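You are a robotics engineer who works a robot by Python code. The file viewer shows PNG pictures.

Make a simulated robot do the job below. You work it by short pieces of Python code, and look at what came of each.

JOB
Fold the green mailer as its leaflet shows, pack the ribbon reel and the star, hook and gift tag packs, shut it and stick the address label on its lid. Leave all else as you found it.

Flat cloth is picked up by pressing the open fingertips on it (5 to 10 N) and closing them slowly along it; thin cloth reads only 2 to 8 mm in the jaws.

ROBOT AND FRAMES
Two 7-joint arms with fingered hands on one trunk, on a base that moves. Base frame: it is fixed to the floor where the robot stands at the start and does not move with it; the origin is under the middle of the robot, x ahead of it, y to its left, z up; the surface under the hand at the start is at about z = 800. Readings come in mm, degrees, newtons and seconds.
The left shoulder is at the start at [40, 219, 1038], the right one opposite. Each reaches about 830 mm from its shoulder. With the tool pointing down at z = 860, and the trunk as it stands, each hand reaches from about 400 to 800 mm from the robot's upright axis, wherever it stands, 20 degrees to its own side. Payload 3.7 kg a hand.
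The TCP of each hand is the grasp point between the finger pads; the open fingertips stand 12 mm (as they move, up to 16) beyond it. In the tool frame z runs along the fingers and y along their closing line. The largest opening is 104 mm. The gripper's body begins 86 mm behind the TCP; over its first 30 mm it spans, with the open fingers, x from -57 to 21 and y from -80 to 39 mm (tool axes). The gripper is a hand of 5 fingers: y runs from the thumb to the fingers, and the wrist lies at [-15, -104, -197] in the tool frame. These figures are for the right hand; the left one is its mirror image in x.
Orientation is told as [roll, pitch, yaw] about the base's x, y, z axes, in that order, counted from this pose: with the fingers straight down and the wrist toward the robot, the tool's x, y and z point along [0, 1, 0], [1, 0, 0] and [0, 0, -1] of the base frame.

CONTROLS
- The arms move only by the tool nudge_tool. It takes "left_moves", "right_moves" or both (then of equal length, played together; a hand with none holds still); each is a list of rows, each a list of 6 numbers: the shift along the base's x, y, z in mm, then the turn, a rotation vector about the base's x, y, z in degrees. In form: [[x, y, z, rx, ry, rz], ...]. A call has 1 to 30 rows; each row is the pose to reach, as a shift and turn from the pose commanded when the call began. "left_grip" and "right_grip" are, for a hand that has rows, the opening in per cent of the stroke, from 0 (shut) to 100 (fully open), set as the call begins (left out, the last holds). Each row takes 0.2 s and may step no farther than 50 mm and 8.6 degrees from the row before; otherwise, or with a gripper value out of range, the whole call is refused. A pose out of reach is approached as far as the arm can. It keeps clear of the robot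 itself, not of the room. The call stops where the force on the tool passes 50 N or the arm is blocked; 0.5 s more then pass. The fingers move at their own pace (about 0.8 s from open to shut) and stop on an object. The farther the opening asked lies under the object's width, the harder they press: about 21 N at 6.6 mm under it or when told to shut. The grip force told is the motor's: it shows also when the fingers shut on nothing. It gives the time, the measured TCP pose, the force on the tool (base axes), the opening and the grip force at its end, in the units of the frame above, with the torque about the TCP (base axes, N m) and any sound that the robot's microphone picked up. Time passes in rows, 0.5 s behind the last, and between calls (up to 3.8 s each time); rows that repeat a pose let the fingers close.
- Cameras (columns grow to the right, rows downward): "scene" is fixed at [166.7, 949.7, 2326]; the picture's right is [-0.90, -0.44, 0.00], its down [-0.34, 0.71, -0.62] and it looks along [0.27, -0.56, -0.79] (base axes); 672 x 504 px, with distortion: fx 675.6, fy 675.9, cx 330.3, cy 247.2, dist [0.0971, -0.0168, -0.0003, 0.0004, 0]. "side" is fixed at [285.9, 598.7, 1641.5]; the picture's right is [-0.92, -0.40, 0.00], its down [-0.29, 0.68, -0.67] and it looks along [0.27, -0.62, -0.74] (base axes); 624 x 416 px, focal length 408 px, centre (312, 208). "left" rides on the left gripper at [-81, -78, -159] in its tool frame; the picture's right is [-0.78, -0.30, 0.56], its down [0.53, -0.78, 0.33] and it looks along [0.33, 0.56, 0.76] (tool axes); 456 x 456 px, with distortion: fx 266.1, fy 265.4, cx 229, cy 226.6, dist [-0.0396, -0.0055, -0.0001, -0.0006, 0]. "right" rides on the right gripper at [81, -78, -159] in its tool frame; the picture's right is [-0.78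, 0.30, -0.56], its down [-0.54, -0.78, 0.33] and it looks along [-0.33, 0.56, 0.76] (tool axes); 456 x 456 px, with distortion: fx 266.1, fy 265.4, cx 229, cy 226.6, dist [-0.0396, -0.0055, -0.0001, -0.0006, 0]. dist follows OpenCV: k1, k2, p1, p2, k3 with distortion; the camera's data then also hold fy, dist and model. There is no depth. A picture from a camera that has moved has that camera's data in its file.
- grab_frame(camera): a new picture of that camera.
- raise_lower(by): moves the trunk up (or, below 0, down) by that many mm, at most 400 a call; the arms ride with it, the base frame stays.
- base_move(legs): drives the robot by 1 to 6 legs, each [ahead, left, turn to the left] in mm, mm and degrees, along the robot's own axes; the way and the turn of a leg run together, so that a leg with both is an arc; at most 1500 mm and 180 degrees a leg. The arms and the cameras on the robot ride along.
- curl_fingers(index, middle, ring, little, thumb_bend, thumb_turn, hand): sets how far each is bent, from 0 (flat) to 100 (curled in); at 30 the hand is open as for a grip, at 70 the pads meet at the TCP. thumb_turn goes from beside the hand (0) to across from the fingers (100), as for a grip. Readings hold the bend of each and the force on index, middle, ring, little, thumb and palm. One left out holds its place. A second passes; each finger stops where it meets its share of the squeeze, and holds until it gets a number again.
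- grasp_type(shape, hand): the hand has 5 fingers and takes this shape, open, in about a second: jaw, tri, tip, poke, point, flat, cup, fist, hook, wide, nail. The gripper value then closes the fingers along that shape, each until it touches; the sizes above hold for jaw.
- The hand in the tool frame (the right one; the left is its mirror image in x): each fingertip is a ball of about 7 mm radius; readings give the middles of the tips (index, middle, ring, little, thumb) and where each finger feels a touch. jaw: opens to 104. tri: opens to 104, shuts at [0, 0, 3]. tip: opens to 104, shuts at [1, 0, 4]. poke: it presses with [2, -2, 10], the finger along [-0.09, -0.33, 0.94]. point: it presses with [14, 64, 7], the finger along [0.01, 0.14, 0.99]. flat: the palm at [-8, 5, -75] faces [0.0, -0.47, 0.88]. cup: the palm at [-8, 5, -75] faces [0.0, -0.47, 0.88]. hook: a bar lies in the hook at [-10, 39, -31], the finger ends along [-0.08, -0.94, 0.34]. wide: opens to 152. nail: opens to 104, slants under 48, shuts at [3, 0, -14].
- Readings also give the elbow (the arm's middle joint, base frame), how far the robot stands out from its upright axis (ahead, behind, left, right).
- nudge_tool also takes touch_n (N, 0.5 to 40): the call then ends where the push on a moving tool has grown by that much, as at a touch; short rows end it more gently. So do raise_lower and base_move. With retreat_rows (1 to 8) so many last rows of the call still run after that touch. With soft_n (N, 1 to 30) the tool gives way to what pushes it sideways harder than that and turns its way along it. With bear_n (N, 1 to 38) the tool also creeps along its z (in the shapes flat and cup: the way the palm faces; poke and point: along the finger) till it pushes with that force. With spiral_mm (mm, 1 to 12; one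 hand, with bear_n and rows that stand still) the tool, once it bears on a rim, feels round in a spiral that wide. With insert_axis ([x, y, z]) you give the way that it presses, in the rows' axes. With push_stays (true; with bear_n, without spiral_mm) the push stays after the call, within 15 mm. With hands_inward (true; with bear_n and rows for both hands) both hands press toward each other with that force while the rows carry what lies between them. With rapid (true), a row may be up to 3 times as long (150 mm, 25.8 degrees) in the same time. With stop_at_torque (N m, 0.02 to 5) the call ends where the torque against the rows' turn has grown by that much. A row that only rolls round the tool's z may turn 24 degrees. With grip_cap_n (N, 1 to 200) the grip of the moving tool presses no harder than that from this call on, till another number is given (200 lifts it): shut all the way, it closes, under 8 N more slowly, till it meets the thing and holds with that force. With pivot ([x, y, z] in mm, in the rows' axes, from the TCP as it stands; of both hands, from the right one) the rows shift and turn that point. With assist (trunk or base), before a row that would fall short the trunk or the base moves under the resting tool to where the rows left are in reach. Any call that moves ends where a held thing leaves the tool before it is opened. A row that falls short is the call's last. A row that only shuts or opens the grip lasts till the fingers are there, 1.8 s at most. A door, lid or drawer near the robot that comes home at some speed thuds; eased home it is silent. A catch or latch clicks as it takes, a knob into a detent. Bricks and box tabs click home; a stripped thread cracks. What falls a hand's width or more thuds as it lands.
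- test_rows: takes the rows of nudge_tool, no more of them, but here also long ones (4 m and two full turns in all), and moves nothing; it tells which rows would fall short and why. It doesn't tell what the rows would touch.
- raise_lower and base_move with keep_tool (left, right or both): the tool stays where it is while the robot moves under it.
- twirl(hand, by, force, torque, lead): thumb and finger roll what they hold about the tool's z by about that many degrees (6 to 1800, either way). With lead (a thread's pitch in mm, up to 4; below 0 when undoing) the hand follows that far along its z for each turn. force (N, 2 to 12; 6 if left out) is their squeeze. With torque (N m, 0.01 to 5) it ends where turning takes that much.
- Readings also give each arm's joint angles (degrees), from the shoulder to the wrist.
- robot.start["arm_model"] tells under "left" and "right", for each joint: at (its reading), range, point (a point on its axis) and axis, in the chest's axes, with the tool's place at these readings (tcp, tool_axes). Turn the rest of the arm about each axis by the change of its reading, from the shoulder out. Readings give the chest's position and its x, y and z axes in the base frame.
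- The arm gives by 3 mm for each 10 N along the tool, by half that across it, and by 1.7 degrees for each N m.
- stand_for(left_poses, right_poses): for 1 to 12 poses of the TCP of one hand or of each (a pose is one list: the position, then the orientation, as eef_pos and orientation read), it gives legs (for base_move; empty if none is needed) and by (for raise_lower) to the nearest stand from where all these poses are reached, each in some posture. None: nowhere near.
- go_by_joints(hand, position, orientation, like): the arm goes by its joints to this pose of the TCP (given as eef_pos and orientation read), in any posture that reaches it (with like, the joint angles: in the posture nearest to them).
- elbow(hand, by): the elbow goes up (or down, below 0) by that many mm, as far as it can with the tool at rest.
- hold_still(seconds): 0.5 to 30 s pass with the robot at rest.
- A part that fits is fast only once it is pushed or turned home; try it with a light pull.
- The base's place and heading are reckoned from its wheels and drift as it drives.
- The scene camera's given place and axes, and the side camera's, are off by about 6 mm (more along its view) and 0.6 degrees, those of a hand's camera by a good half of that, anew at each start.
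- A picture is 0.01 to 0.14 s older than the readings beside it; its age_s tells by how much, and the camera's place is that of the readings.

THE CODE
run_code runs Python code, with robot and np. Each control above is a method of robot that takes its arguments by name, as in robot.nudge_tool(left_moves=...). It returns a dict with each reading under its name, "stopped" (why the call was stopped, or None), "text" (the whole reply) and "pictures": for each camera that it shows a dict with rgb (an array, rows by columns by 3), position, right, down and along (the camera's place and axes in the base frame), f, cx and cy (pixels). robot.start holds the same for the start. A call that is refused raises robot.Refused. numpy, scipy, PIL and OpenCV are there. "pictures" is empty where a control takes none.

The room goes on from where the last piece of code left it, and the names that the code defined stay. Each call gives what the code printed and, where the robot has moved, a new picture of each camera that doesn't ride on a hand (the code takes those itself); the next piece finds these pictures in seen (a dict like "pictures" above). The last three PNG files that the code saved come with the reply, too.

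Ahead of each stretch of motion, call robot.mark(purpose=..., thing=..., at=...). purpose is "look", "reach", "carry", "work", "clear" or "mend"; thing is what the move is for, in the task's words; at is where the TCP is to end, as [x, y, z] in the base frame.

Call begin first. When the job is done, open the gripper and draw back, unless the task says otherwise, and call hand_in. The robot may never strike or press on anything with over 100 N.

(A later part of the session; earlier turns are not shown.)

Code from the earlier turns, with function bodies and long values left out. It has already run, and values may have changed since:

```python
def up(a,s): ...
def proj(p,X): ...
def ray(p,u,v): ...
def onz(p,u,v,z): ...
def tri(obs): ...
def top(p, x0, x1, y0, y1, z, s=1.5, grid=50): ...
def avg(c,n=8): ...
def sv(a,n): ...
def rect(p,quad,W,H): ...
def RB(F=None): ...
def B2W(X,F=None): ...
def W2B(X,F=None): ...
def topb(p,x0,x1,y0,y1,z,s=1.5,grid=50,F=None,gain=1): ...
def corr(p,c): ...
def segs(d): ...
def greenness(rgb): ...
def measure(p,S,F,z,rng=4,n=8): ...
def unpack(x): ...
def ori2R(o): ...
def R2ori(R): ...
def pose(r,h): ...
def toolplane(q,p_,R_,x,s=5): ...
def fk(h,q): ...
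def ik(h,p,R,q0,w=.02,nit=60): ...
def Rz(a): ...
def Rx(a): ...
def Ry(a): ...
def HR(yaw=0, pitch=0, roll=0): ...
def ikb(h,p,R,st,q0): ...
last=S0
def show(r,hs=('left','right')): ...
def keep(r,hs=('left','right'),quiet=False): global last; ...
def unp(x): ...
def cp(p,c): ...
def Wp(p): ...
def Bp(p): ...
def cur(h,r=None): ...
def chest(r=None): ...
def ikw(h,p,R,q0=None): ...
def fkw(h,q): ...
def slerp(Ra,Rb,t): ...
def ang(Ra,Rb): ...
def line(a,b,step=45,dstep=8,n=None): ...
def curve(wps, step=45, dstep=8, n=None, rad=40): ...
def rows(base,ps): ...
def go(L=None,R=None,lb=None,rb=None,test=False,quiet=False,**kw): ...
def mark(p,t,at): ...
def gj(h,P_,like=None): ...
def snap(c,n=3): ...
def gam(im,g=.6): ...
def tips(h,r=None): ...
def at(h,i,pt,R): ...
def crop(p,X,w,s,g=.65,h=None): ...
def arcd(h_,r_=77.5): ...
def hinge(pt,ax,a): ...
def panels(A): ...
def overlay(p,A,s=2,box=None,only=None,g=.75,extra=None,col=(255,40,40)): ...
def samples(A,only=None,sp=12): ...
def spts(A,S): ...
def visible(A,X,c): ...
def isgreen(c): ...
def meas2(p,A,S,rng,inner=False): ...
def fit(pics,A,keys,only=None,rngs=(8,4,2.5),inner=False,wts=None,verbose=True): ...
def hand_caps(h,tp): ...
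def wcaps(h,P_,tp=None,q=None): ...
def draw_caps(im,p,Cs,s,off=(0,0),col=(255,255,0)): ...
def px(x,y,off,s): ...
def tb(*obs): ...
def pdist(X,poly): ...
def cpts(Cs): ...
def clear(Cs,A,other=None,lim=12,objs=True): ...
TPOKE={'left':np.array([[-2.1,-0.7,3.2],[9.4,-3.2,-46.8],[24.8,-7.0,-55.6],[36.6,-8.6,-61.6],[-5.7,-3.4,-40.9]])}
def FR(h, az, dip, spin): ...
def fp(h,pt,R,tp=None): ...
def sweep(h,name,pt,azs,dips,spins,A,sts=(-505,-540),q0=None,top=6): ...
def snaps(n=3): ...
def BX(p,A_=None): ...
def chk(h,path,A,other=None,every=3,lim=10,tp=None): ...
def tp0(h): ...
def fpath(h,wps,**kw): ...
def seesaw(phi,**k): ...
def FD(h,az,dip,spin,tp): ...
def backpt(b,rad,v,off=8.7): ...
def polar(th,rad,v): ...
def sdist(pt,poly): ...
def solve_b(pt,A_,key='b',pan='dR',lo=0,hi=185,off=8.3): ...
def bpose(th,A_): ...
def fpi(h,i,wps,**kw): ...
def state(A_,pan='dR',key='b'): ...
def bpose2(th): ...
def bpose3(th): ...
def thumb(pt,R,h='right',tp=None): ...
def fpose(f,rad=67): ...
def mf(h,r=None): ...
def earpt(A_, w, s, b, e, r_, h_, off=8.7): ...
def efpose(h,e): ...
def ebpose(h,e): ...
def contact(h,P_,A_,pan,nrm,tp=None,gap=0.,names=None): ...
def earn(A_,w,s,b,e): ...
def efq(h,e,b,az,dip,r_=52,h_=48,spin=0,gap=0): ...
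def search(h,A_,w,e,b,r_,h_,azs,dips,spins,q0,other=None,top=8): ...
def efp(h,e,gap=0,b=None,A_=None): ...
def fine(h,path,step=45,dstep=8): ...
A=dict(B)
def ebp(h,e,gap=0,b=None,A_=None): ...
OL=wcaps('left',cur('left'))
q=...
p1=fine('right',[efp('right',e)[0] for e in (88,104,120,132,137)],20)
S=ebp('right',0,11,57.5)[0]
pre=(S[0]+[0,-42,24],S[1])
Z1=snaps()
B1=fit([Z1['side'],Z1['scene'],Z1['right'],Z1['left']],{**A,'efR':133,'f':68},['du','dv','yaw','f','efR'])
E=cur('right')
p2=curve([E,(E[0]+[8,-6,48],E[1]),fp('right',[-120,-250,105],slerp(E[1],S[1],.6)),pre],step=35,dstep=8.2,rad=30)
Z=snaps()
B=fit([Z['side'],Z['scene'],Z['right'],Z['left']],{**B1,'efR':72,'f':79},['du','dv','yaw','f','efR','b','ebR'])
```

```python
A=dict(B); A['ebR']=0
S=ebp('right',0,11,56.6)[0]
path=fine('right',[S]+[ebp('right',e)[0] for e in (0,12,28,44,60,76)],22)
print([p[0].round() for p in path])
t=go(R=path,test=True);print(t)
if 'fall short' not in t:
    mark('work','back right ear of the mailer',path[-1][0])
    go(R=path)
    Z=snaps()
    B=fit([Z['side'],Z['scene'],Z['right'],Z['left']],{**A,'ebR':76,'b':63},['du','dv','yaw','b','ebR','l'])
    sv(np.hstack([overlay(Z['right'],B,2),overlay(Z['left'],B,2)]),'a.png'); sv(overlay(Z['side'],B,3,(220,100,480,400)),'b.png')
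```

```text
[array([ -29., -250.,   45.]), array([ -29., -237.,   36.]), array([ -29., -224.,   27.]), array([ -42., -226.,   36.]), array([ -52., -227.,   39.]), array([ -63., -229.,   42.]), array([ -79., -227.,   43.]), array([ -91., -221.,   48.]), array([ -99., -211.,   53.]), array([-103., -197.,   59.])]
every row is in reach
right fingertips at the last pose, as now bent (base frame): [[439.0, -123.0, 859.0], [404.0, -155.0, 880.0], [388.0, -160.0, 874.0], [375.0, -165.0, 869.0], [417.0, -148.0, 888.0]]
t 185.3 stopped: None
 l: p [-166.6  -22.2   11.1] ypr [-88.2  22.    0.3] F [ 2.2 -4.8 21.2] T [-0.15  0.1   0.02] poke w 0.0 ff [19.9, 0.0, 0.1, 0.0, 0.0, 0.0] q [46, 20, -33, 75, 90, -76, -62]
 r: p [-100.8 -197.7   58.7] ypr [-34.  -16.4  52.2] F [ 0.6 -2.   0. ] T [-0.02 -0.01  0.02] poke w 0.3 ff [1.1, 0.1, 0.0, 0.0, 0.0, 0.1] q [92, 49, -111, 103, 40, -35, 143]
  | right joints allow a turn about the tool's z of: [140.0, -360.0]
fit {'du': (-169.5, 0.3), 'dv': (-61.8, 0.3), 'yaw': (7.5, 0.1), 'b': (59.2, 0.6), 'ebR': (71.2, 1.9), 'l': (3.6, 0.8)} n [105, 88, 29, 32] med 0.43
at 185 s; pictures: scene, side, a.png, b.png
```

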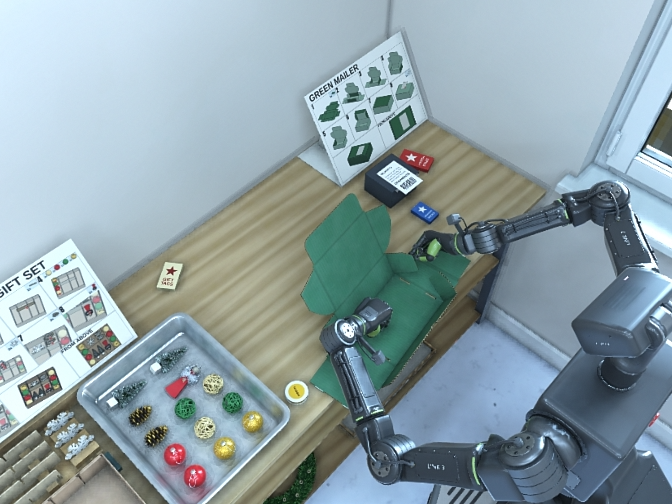

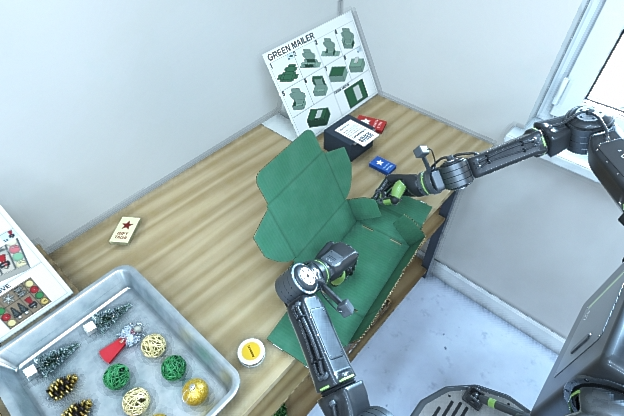

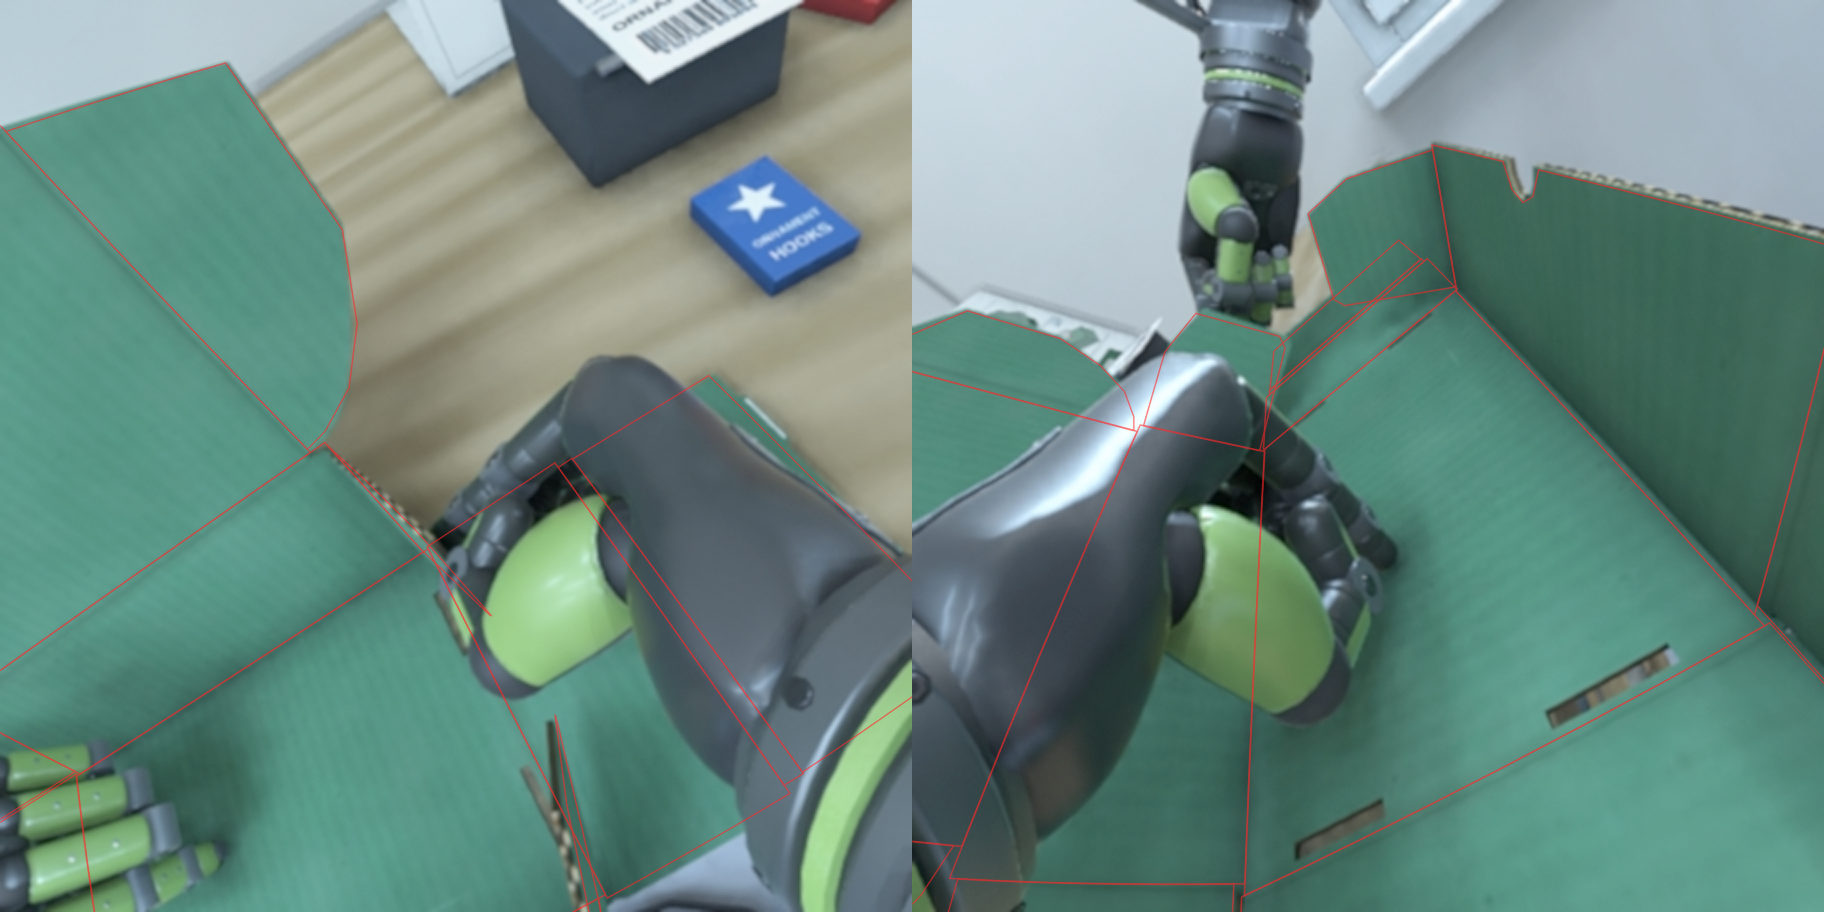

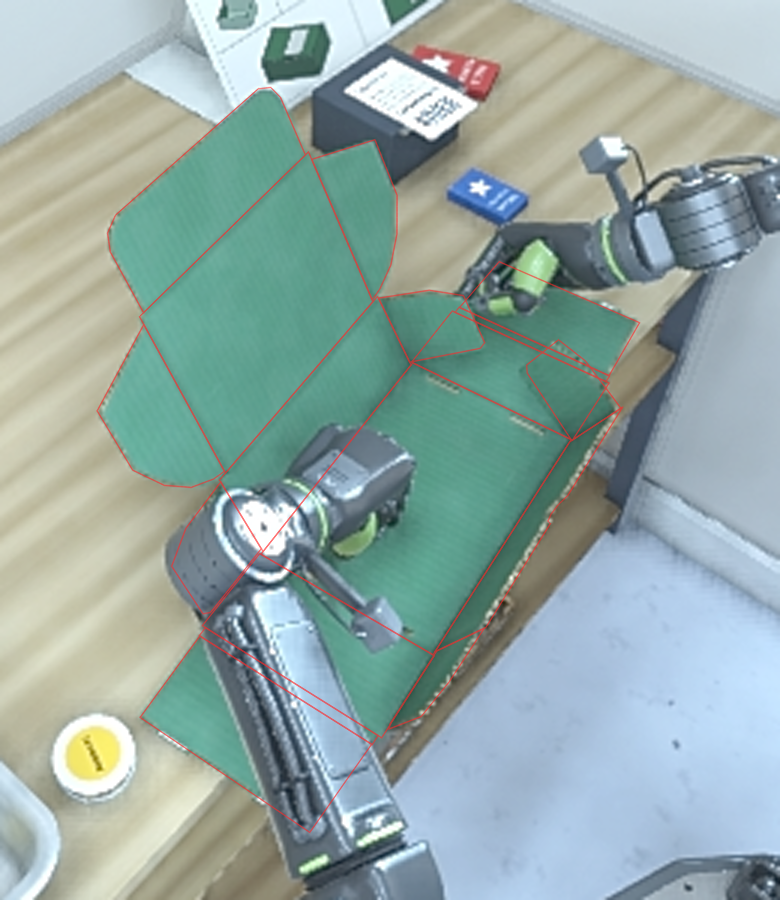

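```python
A=dict(B); A['ebR']=70
path=fine('right',[ebp('right',e,0,b)[0] for e,b in ((90,57),(106,55),(122,53),(134,51),(139,50))],22)
mark('work','back right ear of the mailer',path[-1][0])
go(R=path)
Z=snaps()
B=fit([Z['side'],Z['scene'],Z['right'],Z['left']],{**A,'ebR':135,'b':52},['du','dv','yaw','b','ebR','l'])
sv(np.hstack([overlay(Z['right'],B,2),overlay(Z['left'],B,2)]),'a.png'); sv(overlay(Z['side'],B,3,(220,100,480,400)),'b.png')
A.update(du=B['du'],dv=B['dv'],yaw=B['yaw'],b=B['b']+2)
ql=last['left_joint angles']
ANC=fp('right',BX([5,0,10]),HR(88,21))
q,er,m,_=ikw('right',*ANC,[83,44,-113,76,11,60,74]);print(ANC[0],q.round(),er,m,clear(wcaps('right',ANC,TPOKE['right'],q),A,lim=15))
OR=wcaps('right',ANC,TPOKE['right'],q)
for e,g,b in ((0,12,65),(0,0,68),(20,0,76),(45,0,76),(90,0,74),(135,0,64)):
    P_,b=efp('left',e,g,b); ql,er,m,_=ikw('left',*P_,ql)
    print('f',e,round(b),P_[0].round(),'e%.0f m%.0f'%(er,m),ql.round(),clear(wcaps('left',P_,TPOKE['left'],q=ql),{**A,'f':b,'efL':e},OR,lim=12))
for e,g,b in ((0,12,54),(0,0,58),(12,0,66),(35,0,66),(60,0,62),(90,0,57),(115,0,54),(135,0,51)):
    P_,b=ebp('left',e,g,b); ql,er,m,_=ikw('left',*P_,ql)
    print('b',e,round(b),P_[0].round(),'e%.0f m%.0f'%(er,m),ql.round(),clear(wcaps('left',P_,TPOKE['left'],q=ql),{**A,'b':b,'ebL':e},OR,lim=12))
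```

```text
t 186.8 stopped: None
 l: p [-166.5  -22.2   11.1] ypr [-88.2  22.    0.3] F [ 1.1 -4.7 19.4] T [-0.19  0.1   0.  ] poke w 0.0 ff [20.0, 0.1, 0.1, 0.0, 0.1, 0.0] q [46, 20, -33, 75, 90, -76, -62]
 r: p [ -92.2 -137.6   57.8] ypr [-34.9 -14.9  49.7] F [-0.5 -1.1  0.7] T [ 0.02 -0.03 -0.03] poke w 0.3 ff [0.8, 0.0, 0.0, 0.1, 0.1, 0.0] q [91, 39, -109, 100, 39, -43, 148]
  | right joints allow a turn about the tool's z of: [130.0, -360.0]
fit {'du': (-169.6, 0.3), 'dv': (-61.2, 0.4), 'yaw': (7.4, 0.1), 'b': (52.5, 0.8), 'ebR': (129.9, 1.6), 'l': (1.9, 1.0)} n [115, 98, 15, 34] med 0.4
[-162.53713649  -61.07231492   13.23831493] [ 77.  29. -93.  72. -42.  45. 106.] 4.0908137567848444e-13 51.7586479867979 {'i3-base': 0.3, 'i3-table': 3.0}
f 0 65 [-299.  104.   13.] e0 m14 [-35.  -9.  -3. 130.  23.  -3.  -7.] {'m1-efL': 8.6, 'm2-efL': 9.1, 'i2-efL': 9.2, 'i3-efL': 10.2, 'i1-efL': 10.9}
f 0 68 [-288.  106.   19.] e0 m14 [-32.  -9.  -3. 130.   6.  -6.  10.] {'i2-efL': -1.9, 'i3-efL': -0.9, 'i1-efL': 1.1, 'm2-efL': 5.2, 'm1-efL': 5.3}
f 20 76 [-265.  108.   28.] e0 m15 [-25.  10.  -4. 129.   8. -11.  22.] {'i3-efL': 0.3, 'i2-efL': 1.4, 'm1-efL': 7.7, 'm2-efL': 8.2, 'i1-efL': 9.0}
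f 45 76 [-241.   99.   37.] e0 m21 [-15.  33. -10. 123.  19.  -7.  29.] {'i3-efL': 0.3, 'i2-efL': 2.8, 'm1-efL': 10.5, 'm2-efL': 11.0}
f 90 74 [-220.   63.   55.] e0 m34 [ 35.  63. -62. 110.  26.  14.  48.] {'i3-efL': 0.3, 'i2-efL': 4.4}
f 135 64 [-236.   20.   61.] e0 m46 [ 60.  56. -82.  98.  -8.  33.  86.] {'i3-efL': 0.3, 'i2-efL': 8.0}
b 0 54 [-75. 132.  25.] e0 m46 [ 30.  31. -25.  98.  25. -64. 103.] {'t2-ebL': 1.0, 't3-ebL': 2.3, 'm2-ebL': 3.6, 'l1-table': 4.5, 'm3-ebL': 4.6, 'l2-table': 5.0, 'r1-table': 8.5}
b 0 58 [-87. 130.  34.] e0 m42 [ 27.  26. -18. 102.  23. -69.  97.] {'i2-ebL': -1.1, 'i3-ebL': -0.1, 'm2-ebL': 6.8, 'm3-ebL': 7.8, 'l1-iL': 11.6}
b 12 66 [-104.  128.   40.] e0 m37 [ 24.  25. -15. 107.  21. -72.  97.] {'i3-ebL': 0.3, 'i2-ebL': 3.2, 'm2-ebL': 6.7, 'm3-ebL': 7.7, 't3-ebL': 8.7, 't2-ebL': 9.2}
b 35 66 [-125.  119.   47.] e0 m32 [ 22.  24. -15. 112.  19. -76.  98.] {'i3-ebL': 0.3, 't2-ebL': 3.3, 't3-ebL': 4.5, 'i2-ebL': 9.0, 'm2-ebL': 10.4, 'm3-ebL': 11.4}
b 60 62 [-136.  101.   56.] e0 m29 [ 23.  22. -17. 115.  16. -80. 100.] {'i3-ebL': 0.3, 't2-ebL': 2.1, 't3-ebL': 3.9}
b 90 57 [-137.   74.   64.] e0 m28 [ 25.  19. -21. 116.  11. -85. 102.] {'i3-ebL': 0.3, 't2-ebL': 9.0, 't3-ebL': 10.8}
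b 115 54 [-128.   51.   64.] e0 m29 [ 28.  15. -24. 113.   7. -86. 102.] {'i3-ebL': 0.3}
b 135 51 [-116.   35.   59.] e0 m29 [ 30.  12. -25. 109.   4. -86. 103.] {'i3-ebL': 0.3}
at 187 s; pictures: scene, side, a.png, b.png
```

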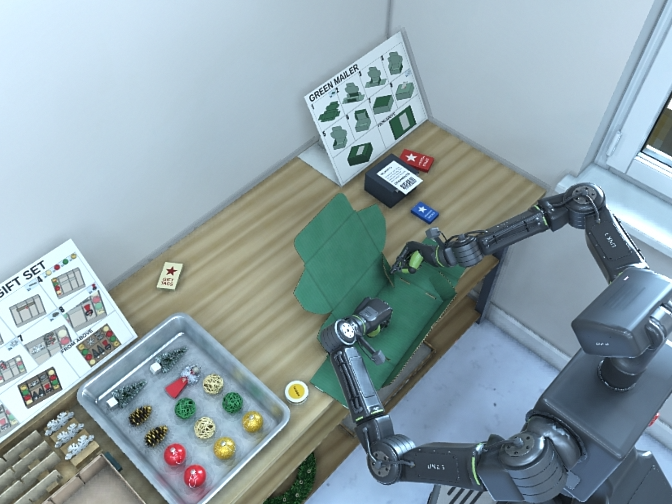

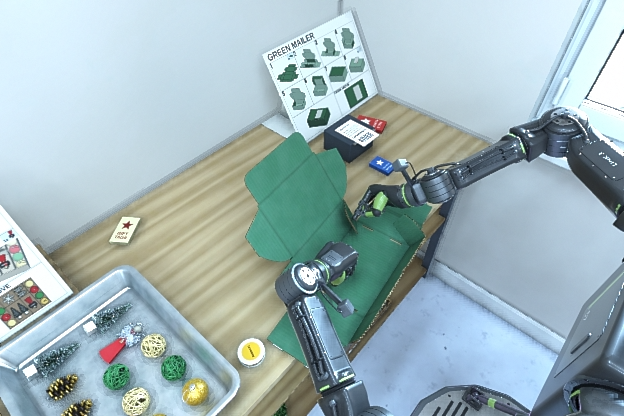

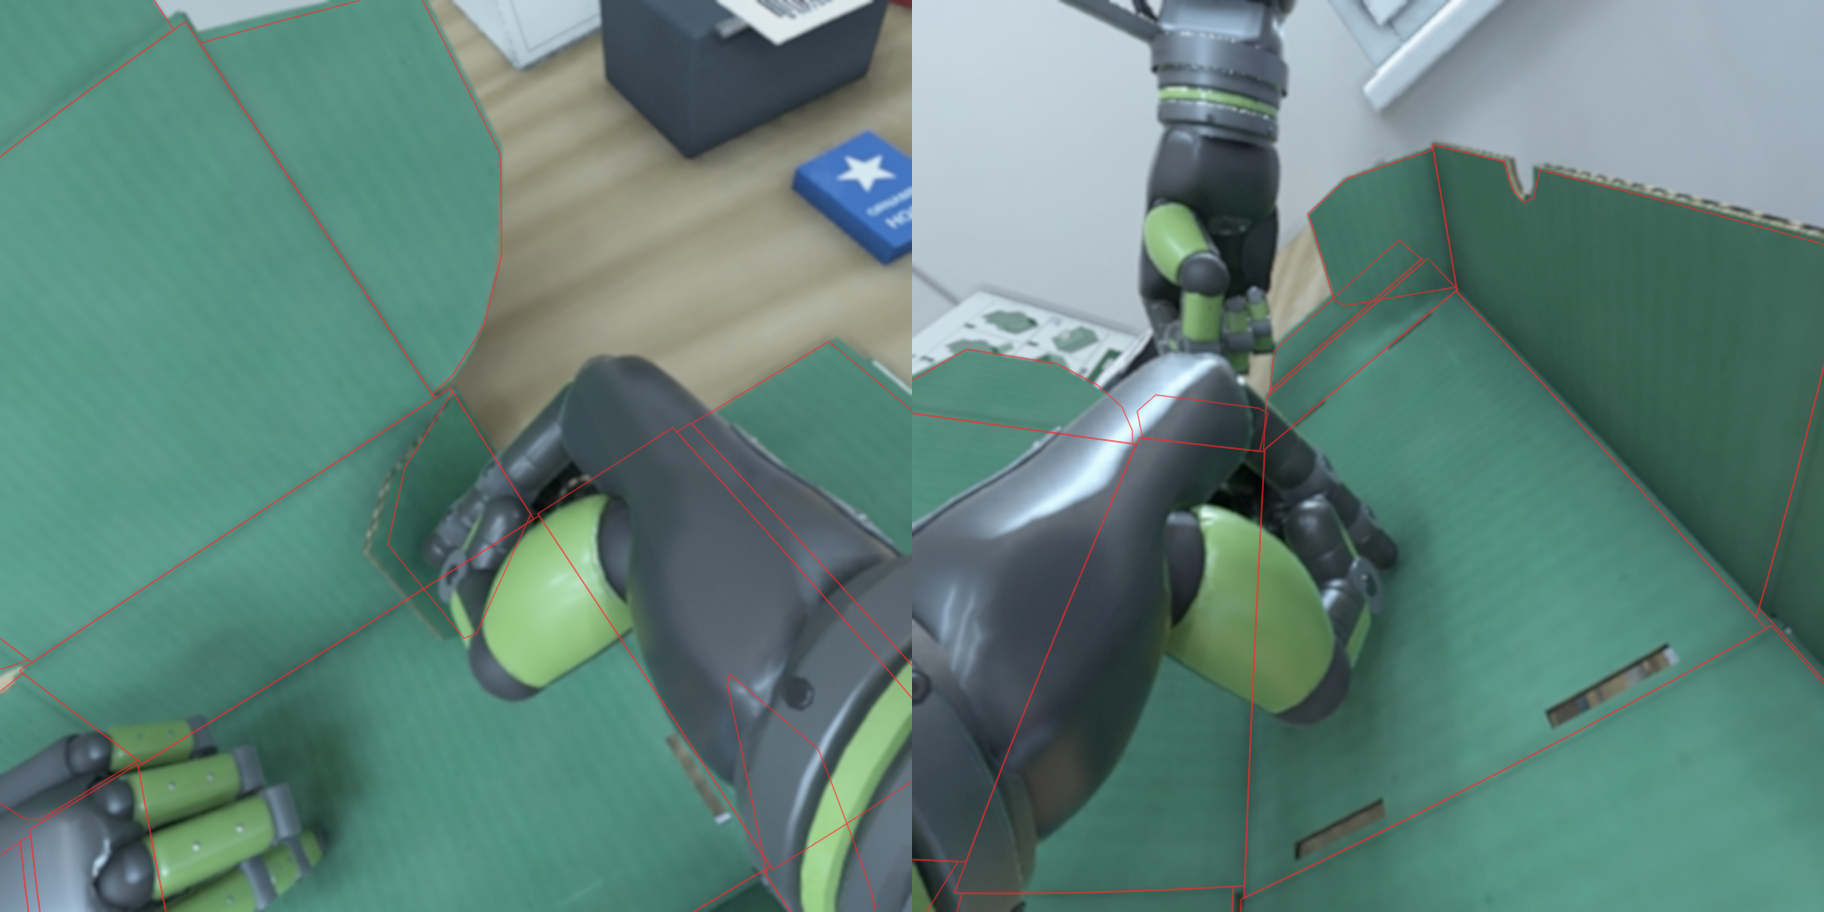

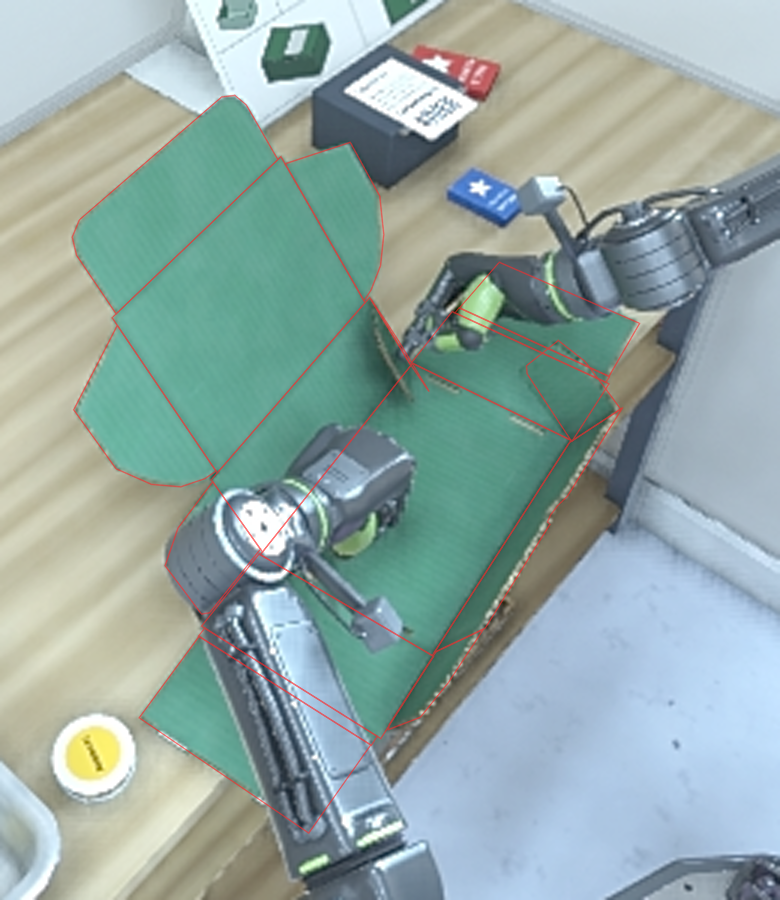

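```python
A.update(b=54,l=3,ebR=72,efR=70,f=65)
Rr=cur('right'); Ll=cur('left')
ANC=fp('right',BX([5,5,10]),HR(88+4,21))
aboveA=(ANC[0]+[0,0,10],ANC[1])
pr=curve([Rr,(Rr[0]+[-22,-14,30],Rr[1]),(Rr[0]+[-45,-5,62],slerp(Rr[1],ANC[1],.35)),(ANC[0]+[0,-25,95],slerp(Rr[1],ANC[1],.85)),(ANC[0]+[0,0,55],ANC[1]),aboveA],step=35,dstep=8.2,rad=25)
SL=ebp('left',0,11,54)[0]; SL=(SL[0]+[0,0,2],SL[1])
preL=(SL[0]+[-5,42,24],SL[1])
pl=[(Ll[0]+[0,0,24],Ll[1])]; pl+=curve([pl[0],(Ll[0]+[0,10,85],Ll[1]),fp('left',[-140,150,105],slerp(Ll[1],SL[1],.6)),preL],step=40,dstep=8.2,rad=30)
print(len(pr),len(pl))
n=max(len(pr),len(pl)); pr+= [pr[-1]]*(n-len(pr)); pl+=[pl[-1]]*(n-len(pl))
chk('right',pr,A,other=pl,every=1,lim=10); chk('left',pl,A,other=pr,every=1,lim=10)
print(go(L=pl,R=pr,test=True))
```

```text
18 20
r 0 [-111. -148.   83.] e0 m38 [53, 39, -55, 106, 36, -65, 112] {'m1-ebR': -7.4, 'm2-ebR': -5.0, 'r1-ebR': -1.1, 'r2-ebR': -0.6}
r 1 [-118. -149.   94.] e0 m37 [47, 37, -45, 107, 38, -64, 99] {'m1-ebR': 2.0, 'm2-ebR': 2.5, 'r1-ebR': 7.7, 'r2-ebR': 8.2}
r 2 [-123. -148.  101.] e0 m36 [46, 38, -43, 108, 41, -60, 89] {}
r 3 [-128. -146.  106.] e0 m37 [46, 40, -43, 107, 46, -56, 80] {}
r 4 [-131. -144.  111.] e0 m38 [48, 42, -45, 106, 52, -51, 70] {}
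r 5 [-135. -140.  114.] e0 m39 [49, 43, -47, 105, 59, -47, 59] {}
r 6 [-139. -135.  116.] e0 m41 [51, 43, -48, 103, 66, -44, 47] {}
r 7 [-142. -130.  116.] e0 m44 [51, 42, -48, 100, 74, -43, 33] {}
r 8 [-145. -123.  116.] e0 m46 [51, 40, -45, 98, 80, -46, 20] {}
r 9 [-149. -115.  115.] e0 m49 [49, 37, -42, 95, 84, -50, 7] {}
r 10 [-152. -108.  113.] e0 m52 [49, 33, -39, 92, 87, -55, -4] {}
r 11 [-155. -100.  112.] e0 m53 [50, 30, -37, 90, 89, -59, -14] {}
r 12 [-158.  -93.  109.] e0 m51 [51, 28, -38, 87, 92, -63, -23] {}
r 13 [-160.  -84.  105.] e0 m49 [53, 26, -39, 83, 94, -66, -31] {}
r 14 [-162.  -76.   98.] e0 m46 [55, 25, -42, 80, 97, -69, -40] {}
r 15 [-163.  -66.   85.] e0 m44 [57, 22, -44, 76, 98, -71, -49] {}
r 16 [-163.  -57.   58.] e0 m42 [58, 20, -47, 71, 99, -73, -59] {}
r 17 [-163.  -56.   23.] e0 m42 [55, 19, -47, 68, 98, -72, -63] {}
r 18 [-163.  -56.   23.] e0 m42 [55, 19, -47, 68, 98, -72, -63] {}
r 19 [-163.  -56.   23.] e0 m42 [55, 19, -47, 68, 98, -72, -63] {}
l 0 [-166.  -22.   35.] e0 m43 [51, 25, -42, 76, 97, -72, -59] {}
l 1 [-166.  -16.   73.] e0 m42 [55, 27, -43, 78, 100, -73, -55] {}
l 2 [-164.    2.   94.] e0 m43 [54, 30, -39, 81, 100, -72, -49] {}
l 3 [-162.   17.   98.] e0 m45 [51, 31, -35, 83, 99, -70, -42] {}
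l 4 [-159.   33.   99.] e0 m47 [47, 33, -31, 86, 97, -68, -36] {}
l 5 [-157.   48.  100.] e0 m49 [44, 34, -27, 88, 96, -66, -30] {}
l 6 [-154.   64.  101.] e0 m51 [40, 35, -24, 90, 94, -64, -23] {}
l 7 [-152.   79.  101.] e0 m52 [37, 37, -21, 92, 91, -61, -16] {}
l 8 [-149.   95.  102.] e0 m50 [34, 38, -18, 94, 89, -59, -9] {}
l 9 [-147.  110.  103.] e0 m48 [32, 40, -16, 96, 86, -57, 0] {}
l 10 [-144.  125.  104.] e0 m46 [29, 42, -15, 98, 83, -54, 9] {}
l 11 [-140.  139.  103.] e0 m44 [28, 43, -14, 100, 79, -51, 18] {}
l 12 [-135.  148.  100.] e0 m43 [26, 45, -15, 101, 74, -49, 29] {}
l 13 [-129.  155.   96.] e0 m42 [26, 46, -17, 102, 68, -47, 41] {}
l 14 [-122.  160.   89.] e0 m41 [26, 47, -18, 103, 61, -47, 54] {}
l 15 [-114.  163.   82.] e0 m41 [27, 45, -19, 103, 54, -49, 65] {}
l 16 [-106.  165.   74.] e0 m41 [27, 43, -19, 103, 47, -53, 75] {}
l 17 [-97. 168.  67.] e0 m41 [27, 40, -18, 103, 41, -57, 83] {}
l 18 [-89. 171.  59.] e0 m42 [28, 36, -17, 102, 35, -63, 89] {}
l 19 [-81. 174.  52.] e0 m44 [29, 31, -15, 100, 30, -68, 94] {}
every row is in reach
left fingertips at the last pose, as now bent (base frame): [[572.0, 222.0, 838.0], [552.0, 264.0, 860.0], [539.0, 275.0, 853.0], [530.0, 286.0, 847.0], [561.0, 254.0, 867.0]]
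right fingertips at the last pose, as now bent (base frame): [[418.0, 26.0, 820.0], [425.0, 6.0, 866.0], [438.0, -5.0, 872.0], [449.0, -13.0, 878.0], [411.0, 11.0, 860.0]]
at 187 s; pictures: scene, side
```

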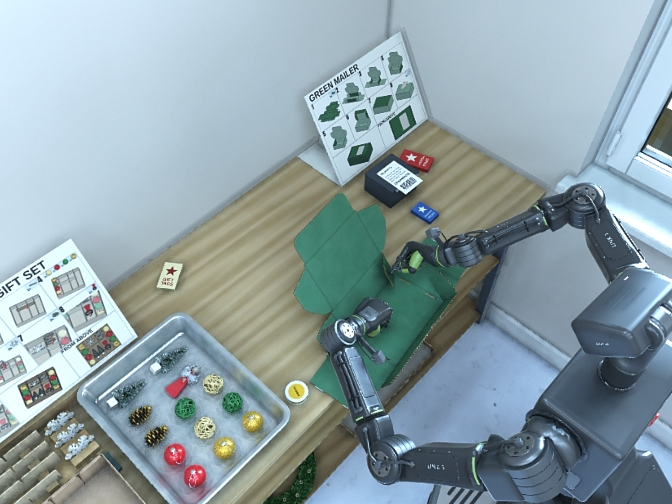

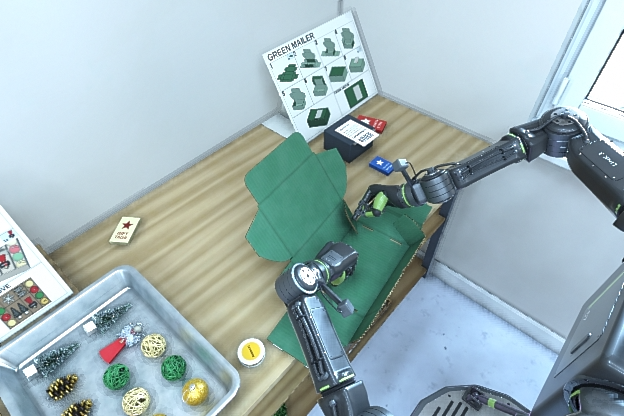

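```python
pr=curve([Rr,(Rr[0]+[-22,-12,44],Rr[1]),(Rr[0]+[-45,-5,64],slerp(Rr[1],ANC[1],.35)),(ANC[0]+[0,-25,95],slerp(Rr[1],ANC[1],.85)),(ANC[0]+[0,0,55],ANC[1]),(ANC[0]+[0,0,6],ANC[1])],step=28,dstep=8.2,rad=25)
pl=[Ll,(Ll[0]+[0,0,24],Ll[1])]; pl+=curve([pl[1],(Ll[0]+[0,10,85],Ll[1]),fp('left',[-140,150,105],slerp(Ll[1],SL[1],.6)),preL],step=42,dstep=8.4,rad=30)
print(len(pr),len(pl))
mark('reach','base of the mailer and back left ear',ANC[0])
go(L=pl,R=pr)
mark('work','hold the base of the mailer down',ANC[0])
go(R=[cur('right')]*4,bear_n=14,push_stays=True)
Z=snaps()
B=fit([Z['side'],Z['scene'],Z['right'],Z['left']],A,['du','dv','yaw','b','ebR','efR','f','l'])
sv(np.hstack([overlay(Z['right'],B,2),overlay(Z['left'],B,2)]),'a.png'); sv(overlay(Z['side'],B,3,(220,100,480,400)),'b.png')
```

```text
19 20
t 192.0 stopped: None
 l: p [-83.8 176.7  38. ] ypr [ 46.2 -18.5 -54.1] F [0.  0.2 0.1] T [-0.01  0.04  0.02] poke w 0.0 ff [0.0, 0.1, 0.0, 0.0, 0.0, 0.0] q [25, 27, -9, 100, 29, -69, 88]
 r: p [-162.5  -56.9   17.8] ypr [91.7 21.4 -0.2] F [0.8 0.2 0. ] T [-0.01  0.02  0.  ] poke w 0.3 ff [0.0, 0.0, 0.0, 0.0, 0.0, 0.0] q [95, 22, -126, 69, 3, 43, 78]
  | left joints allow a turn about the tool's z of: [50.0, -140.0]
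  | right joints allow a turn about the tool's z of: [240.0, -60.0]
t 193.3 stopped: None
 l: p [-84.3 177.4  38.4] ypr [ 46.2 -18.4 -54.1] F [ 0.  -0.1 -0.3] T [-0.01  0.01  0.03] poke w 0.0 ff [0.1, 0.0, 0.1, 0.0, 0.0, 0.1] q [25, 27, -9, 100, 29, -68, 88]
 r: p [-162.3  -56.7   10.9] ypr [91.8 21.9 -0.1] F [-3.5 -1.2 15. ] T [0.12 0.09 0.04] poke w 0.3 ff [14.9, 0.0, 0.1, 0.0, 0.0, 0.1] q [93, 21, -126, 67, 3, 44, 77]
  | right joints allow a turn about the tool's z of: [230.0, -50.0]
fit {'du': (-179.4, 0.5), 'dv': (-62.3, 0.8), 'yaw': (5.7, 0.1), 'b': (38.9, 1.9), 'ebR': (-28.7, 2.1), 'efR': (84.1, 16.1), 'f': (74.6, 0.5), 'l': (11.3, 2.3)} n [116, 80, 33, 6] med 0.67
at 193 s; pictures: scene, side, a.png, b.png
```

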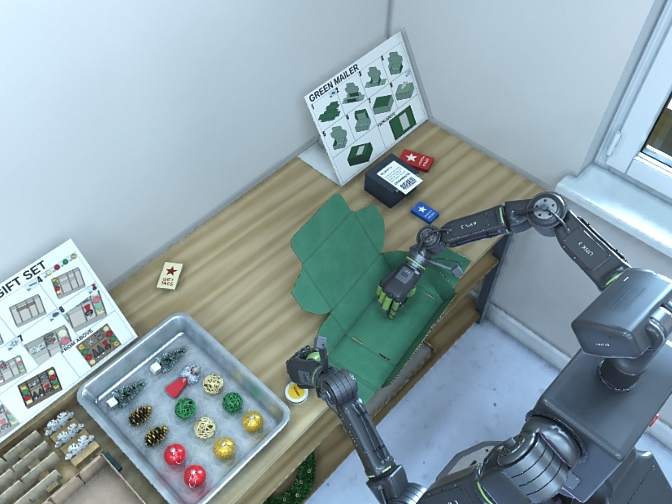

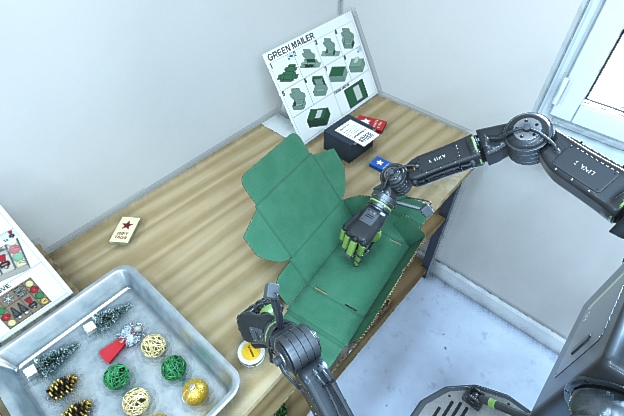

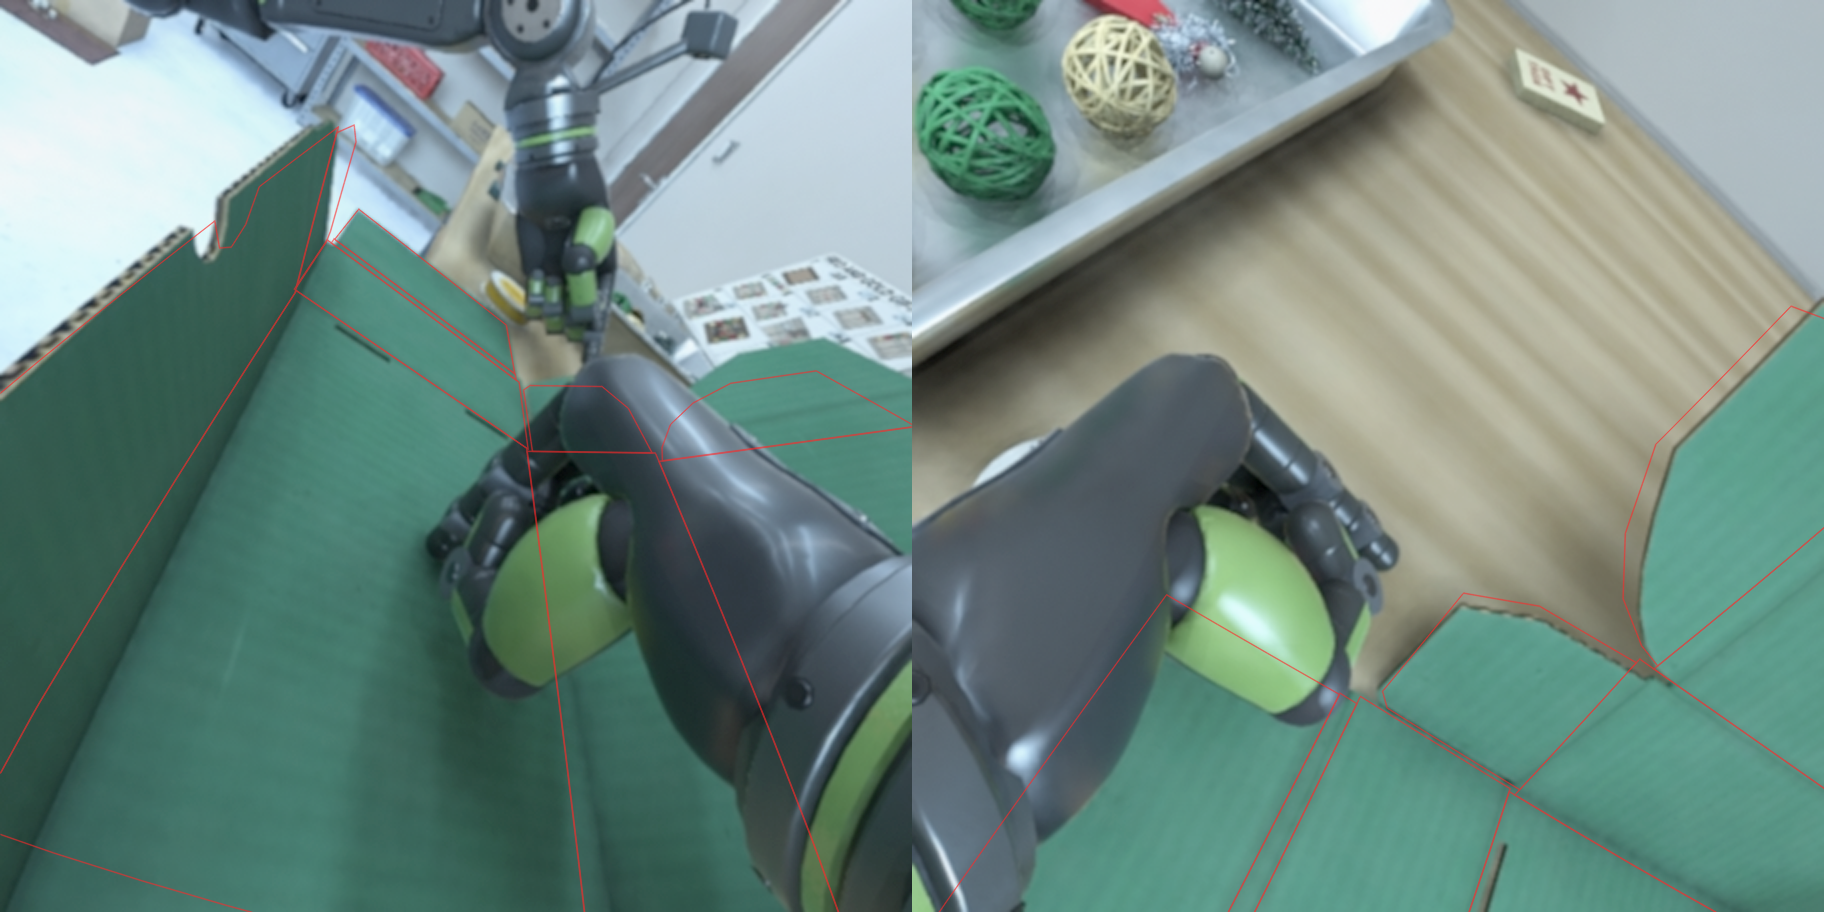

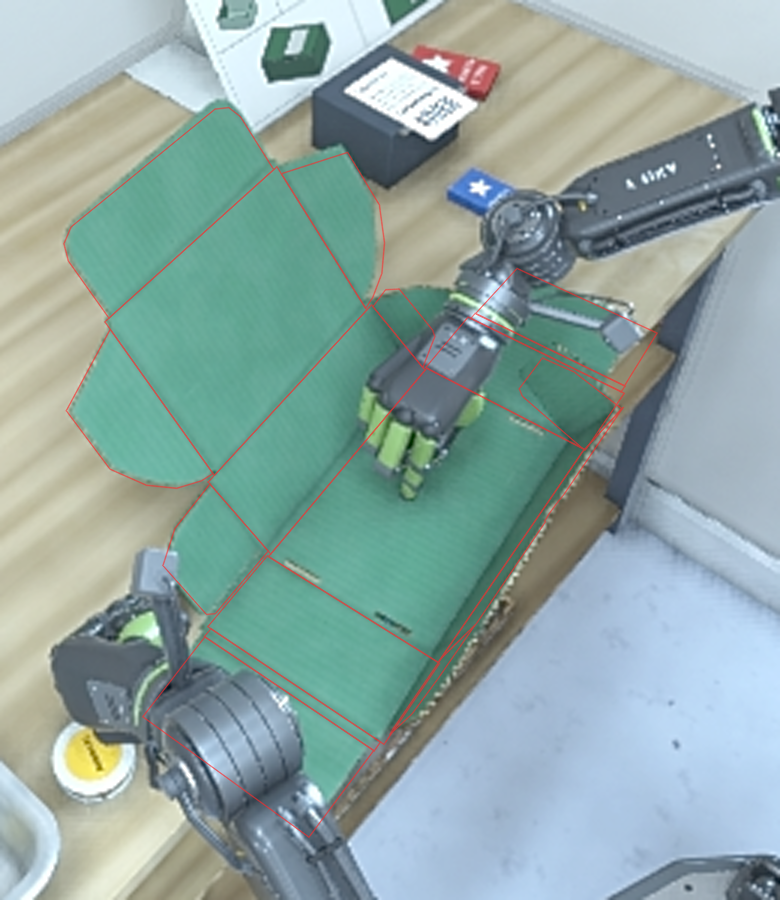

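```python
PZ=[Z['side'],Z['scene'],Z['right'],Z['left']]
for st in (dict(du=-172,dv=-64,yaw=6.5,b=50,l=2),dict(du=-170,dv=-66,yaw=7.4,b=48,l=3),dict(du=-175,dv=-65,yaw=5.7,b=47,l=3)):
    B=fit(PZ,{**A,**st},['du','dv','yaw','b','f'],only=['base','f','b','l','t','dL','ebL','efL','sL','iL','iR','sR','dR'])
B=fit(PZ,B,['du','dv','yaw','b','f','l','dR','dL','efR','ebR'],rngs=(4,2.5))
sv(np.hstack([overlay(Z['right'],B,2),overlay(Z['left'],B,2)]),'a.png'); sv(overlay(Z['side'],B,3,(220,100,480,400)),'b.png')
print(clear(wcaps('left',cur('left'),q=last['left_joint angles']),B,lim=25))
```

```text
fit {'du': (-168.5, 0.5), 'dv': (-60.0, 0.5), 'yaw': (7.8, 0.1), 'b': (50.9, 0.3), 'f': (67.1, 0.5)} n [86, 70, 36, 4] med 0.29
fit {'du': (-168.6, 0.4), 'dv': (-60.1, 0.5), 'yaw': (7.7, 0.1), 'b': (50.1, 0.3), 'f': (67.1, 0.5)} n [87, 72, 36, 3] med 0.27
fit {'du': (-168.5, 0.5), 'dv': (-60.3, 0.5), 'yaw': (7.8, 0.1), 'b': (50.2, 0.3), 'f': (67.1, 0.5)} n [85, 72, 36, 3] med 0.28
fit {'du': (-168.3, 0.4), 'dv': (-59.1, 0.5), 'yaw': (7.5, 0.1), 'b': (51.3, 1.1), 'f': (66.9, 0.5), 'l': (1.5, 1.5), 'dR': (8.4, 1.5), 'dL': (1.7, 1.0), 'efR': (64.4, 7.4), 'ebR': (70.5, 1.9)} n [97, 80, 37, 5] med 0.24
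{'l1-reel': 6.6, 'l2-reel': 8.7, 'palm-reel': 13.4, 'r1-reel': 15.4, 'l1-table': 16.8, 'l2-table': 17.3, 'l1-iL': 18.3}
at 193 s; pictures: a.png, b.png
```

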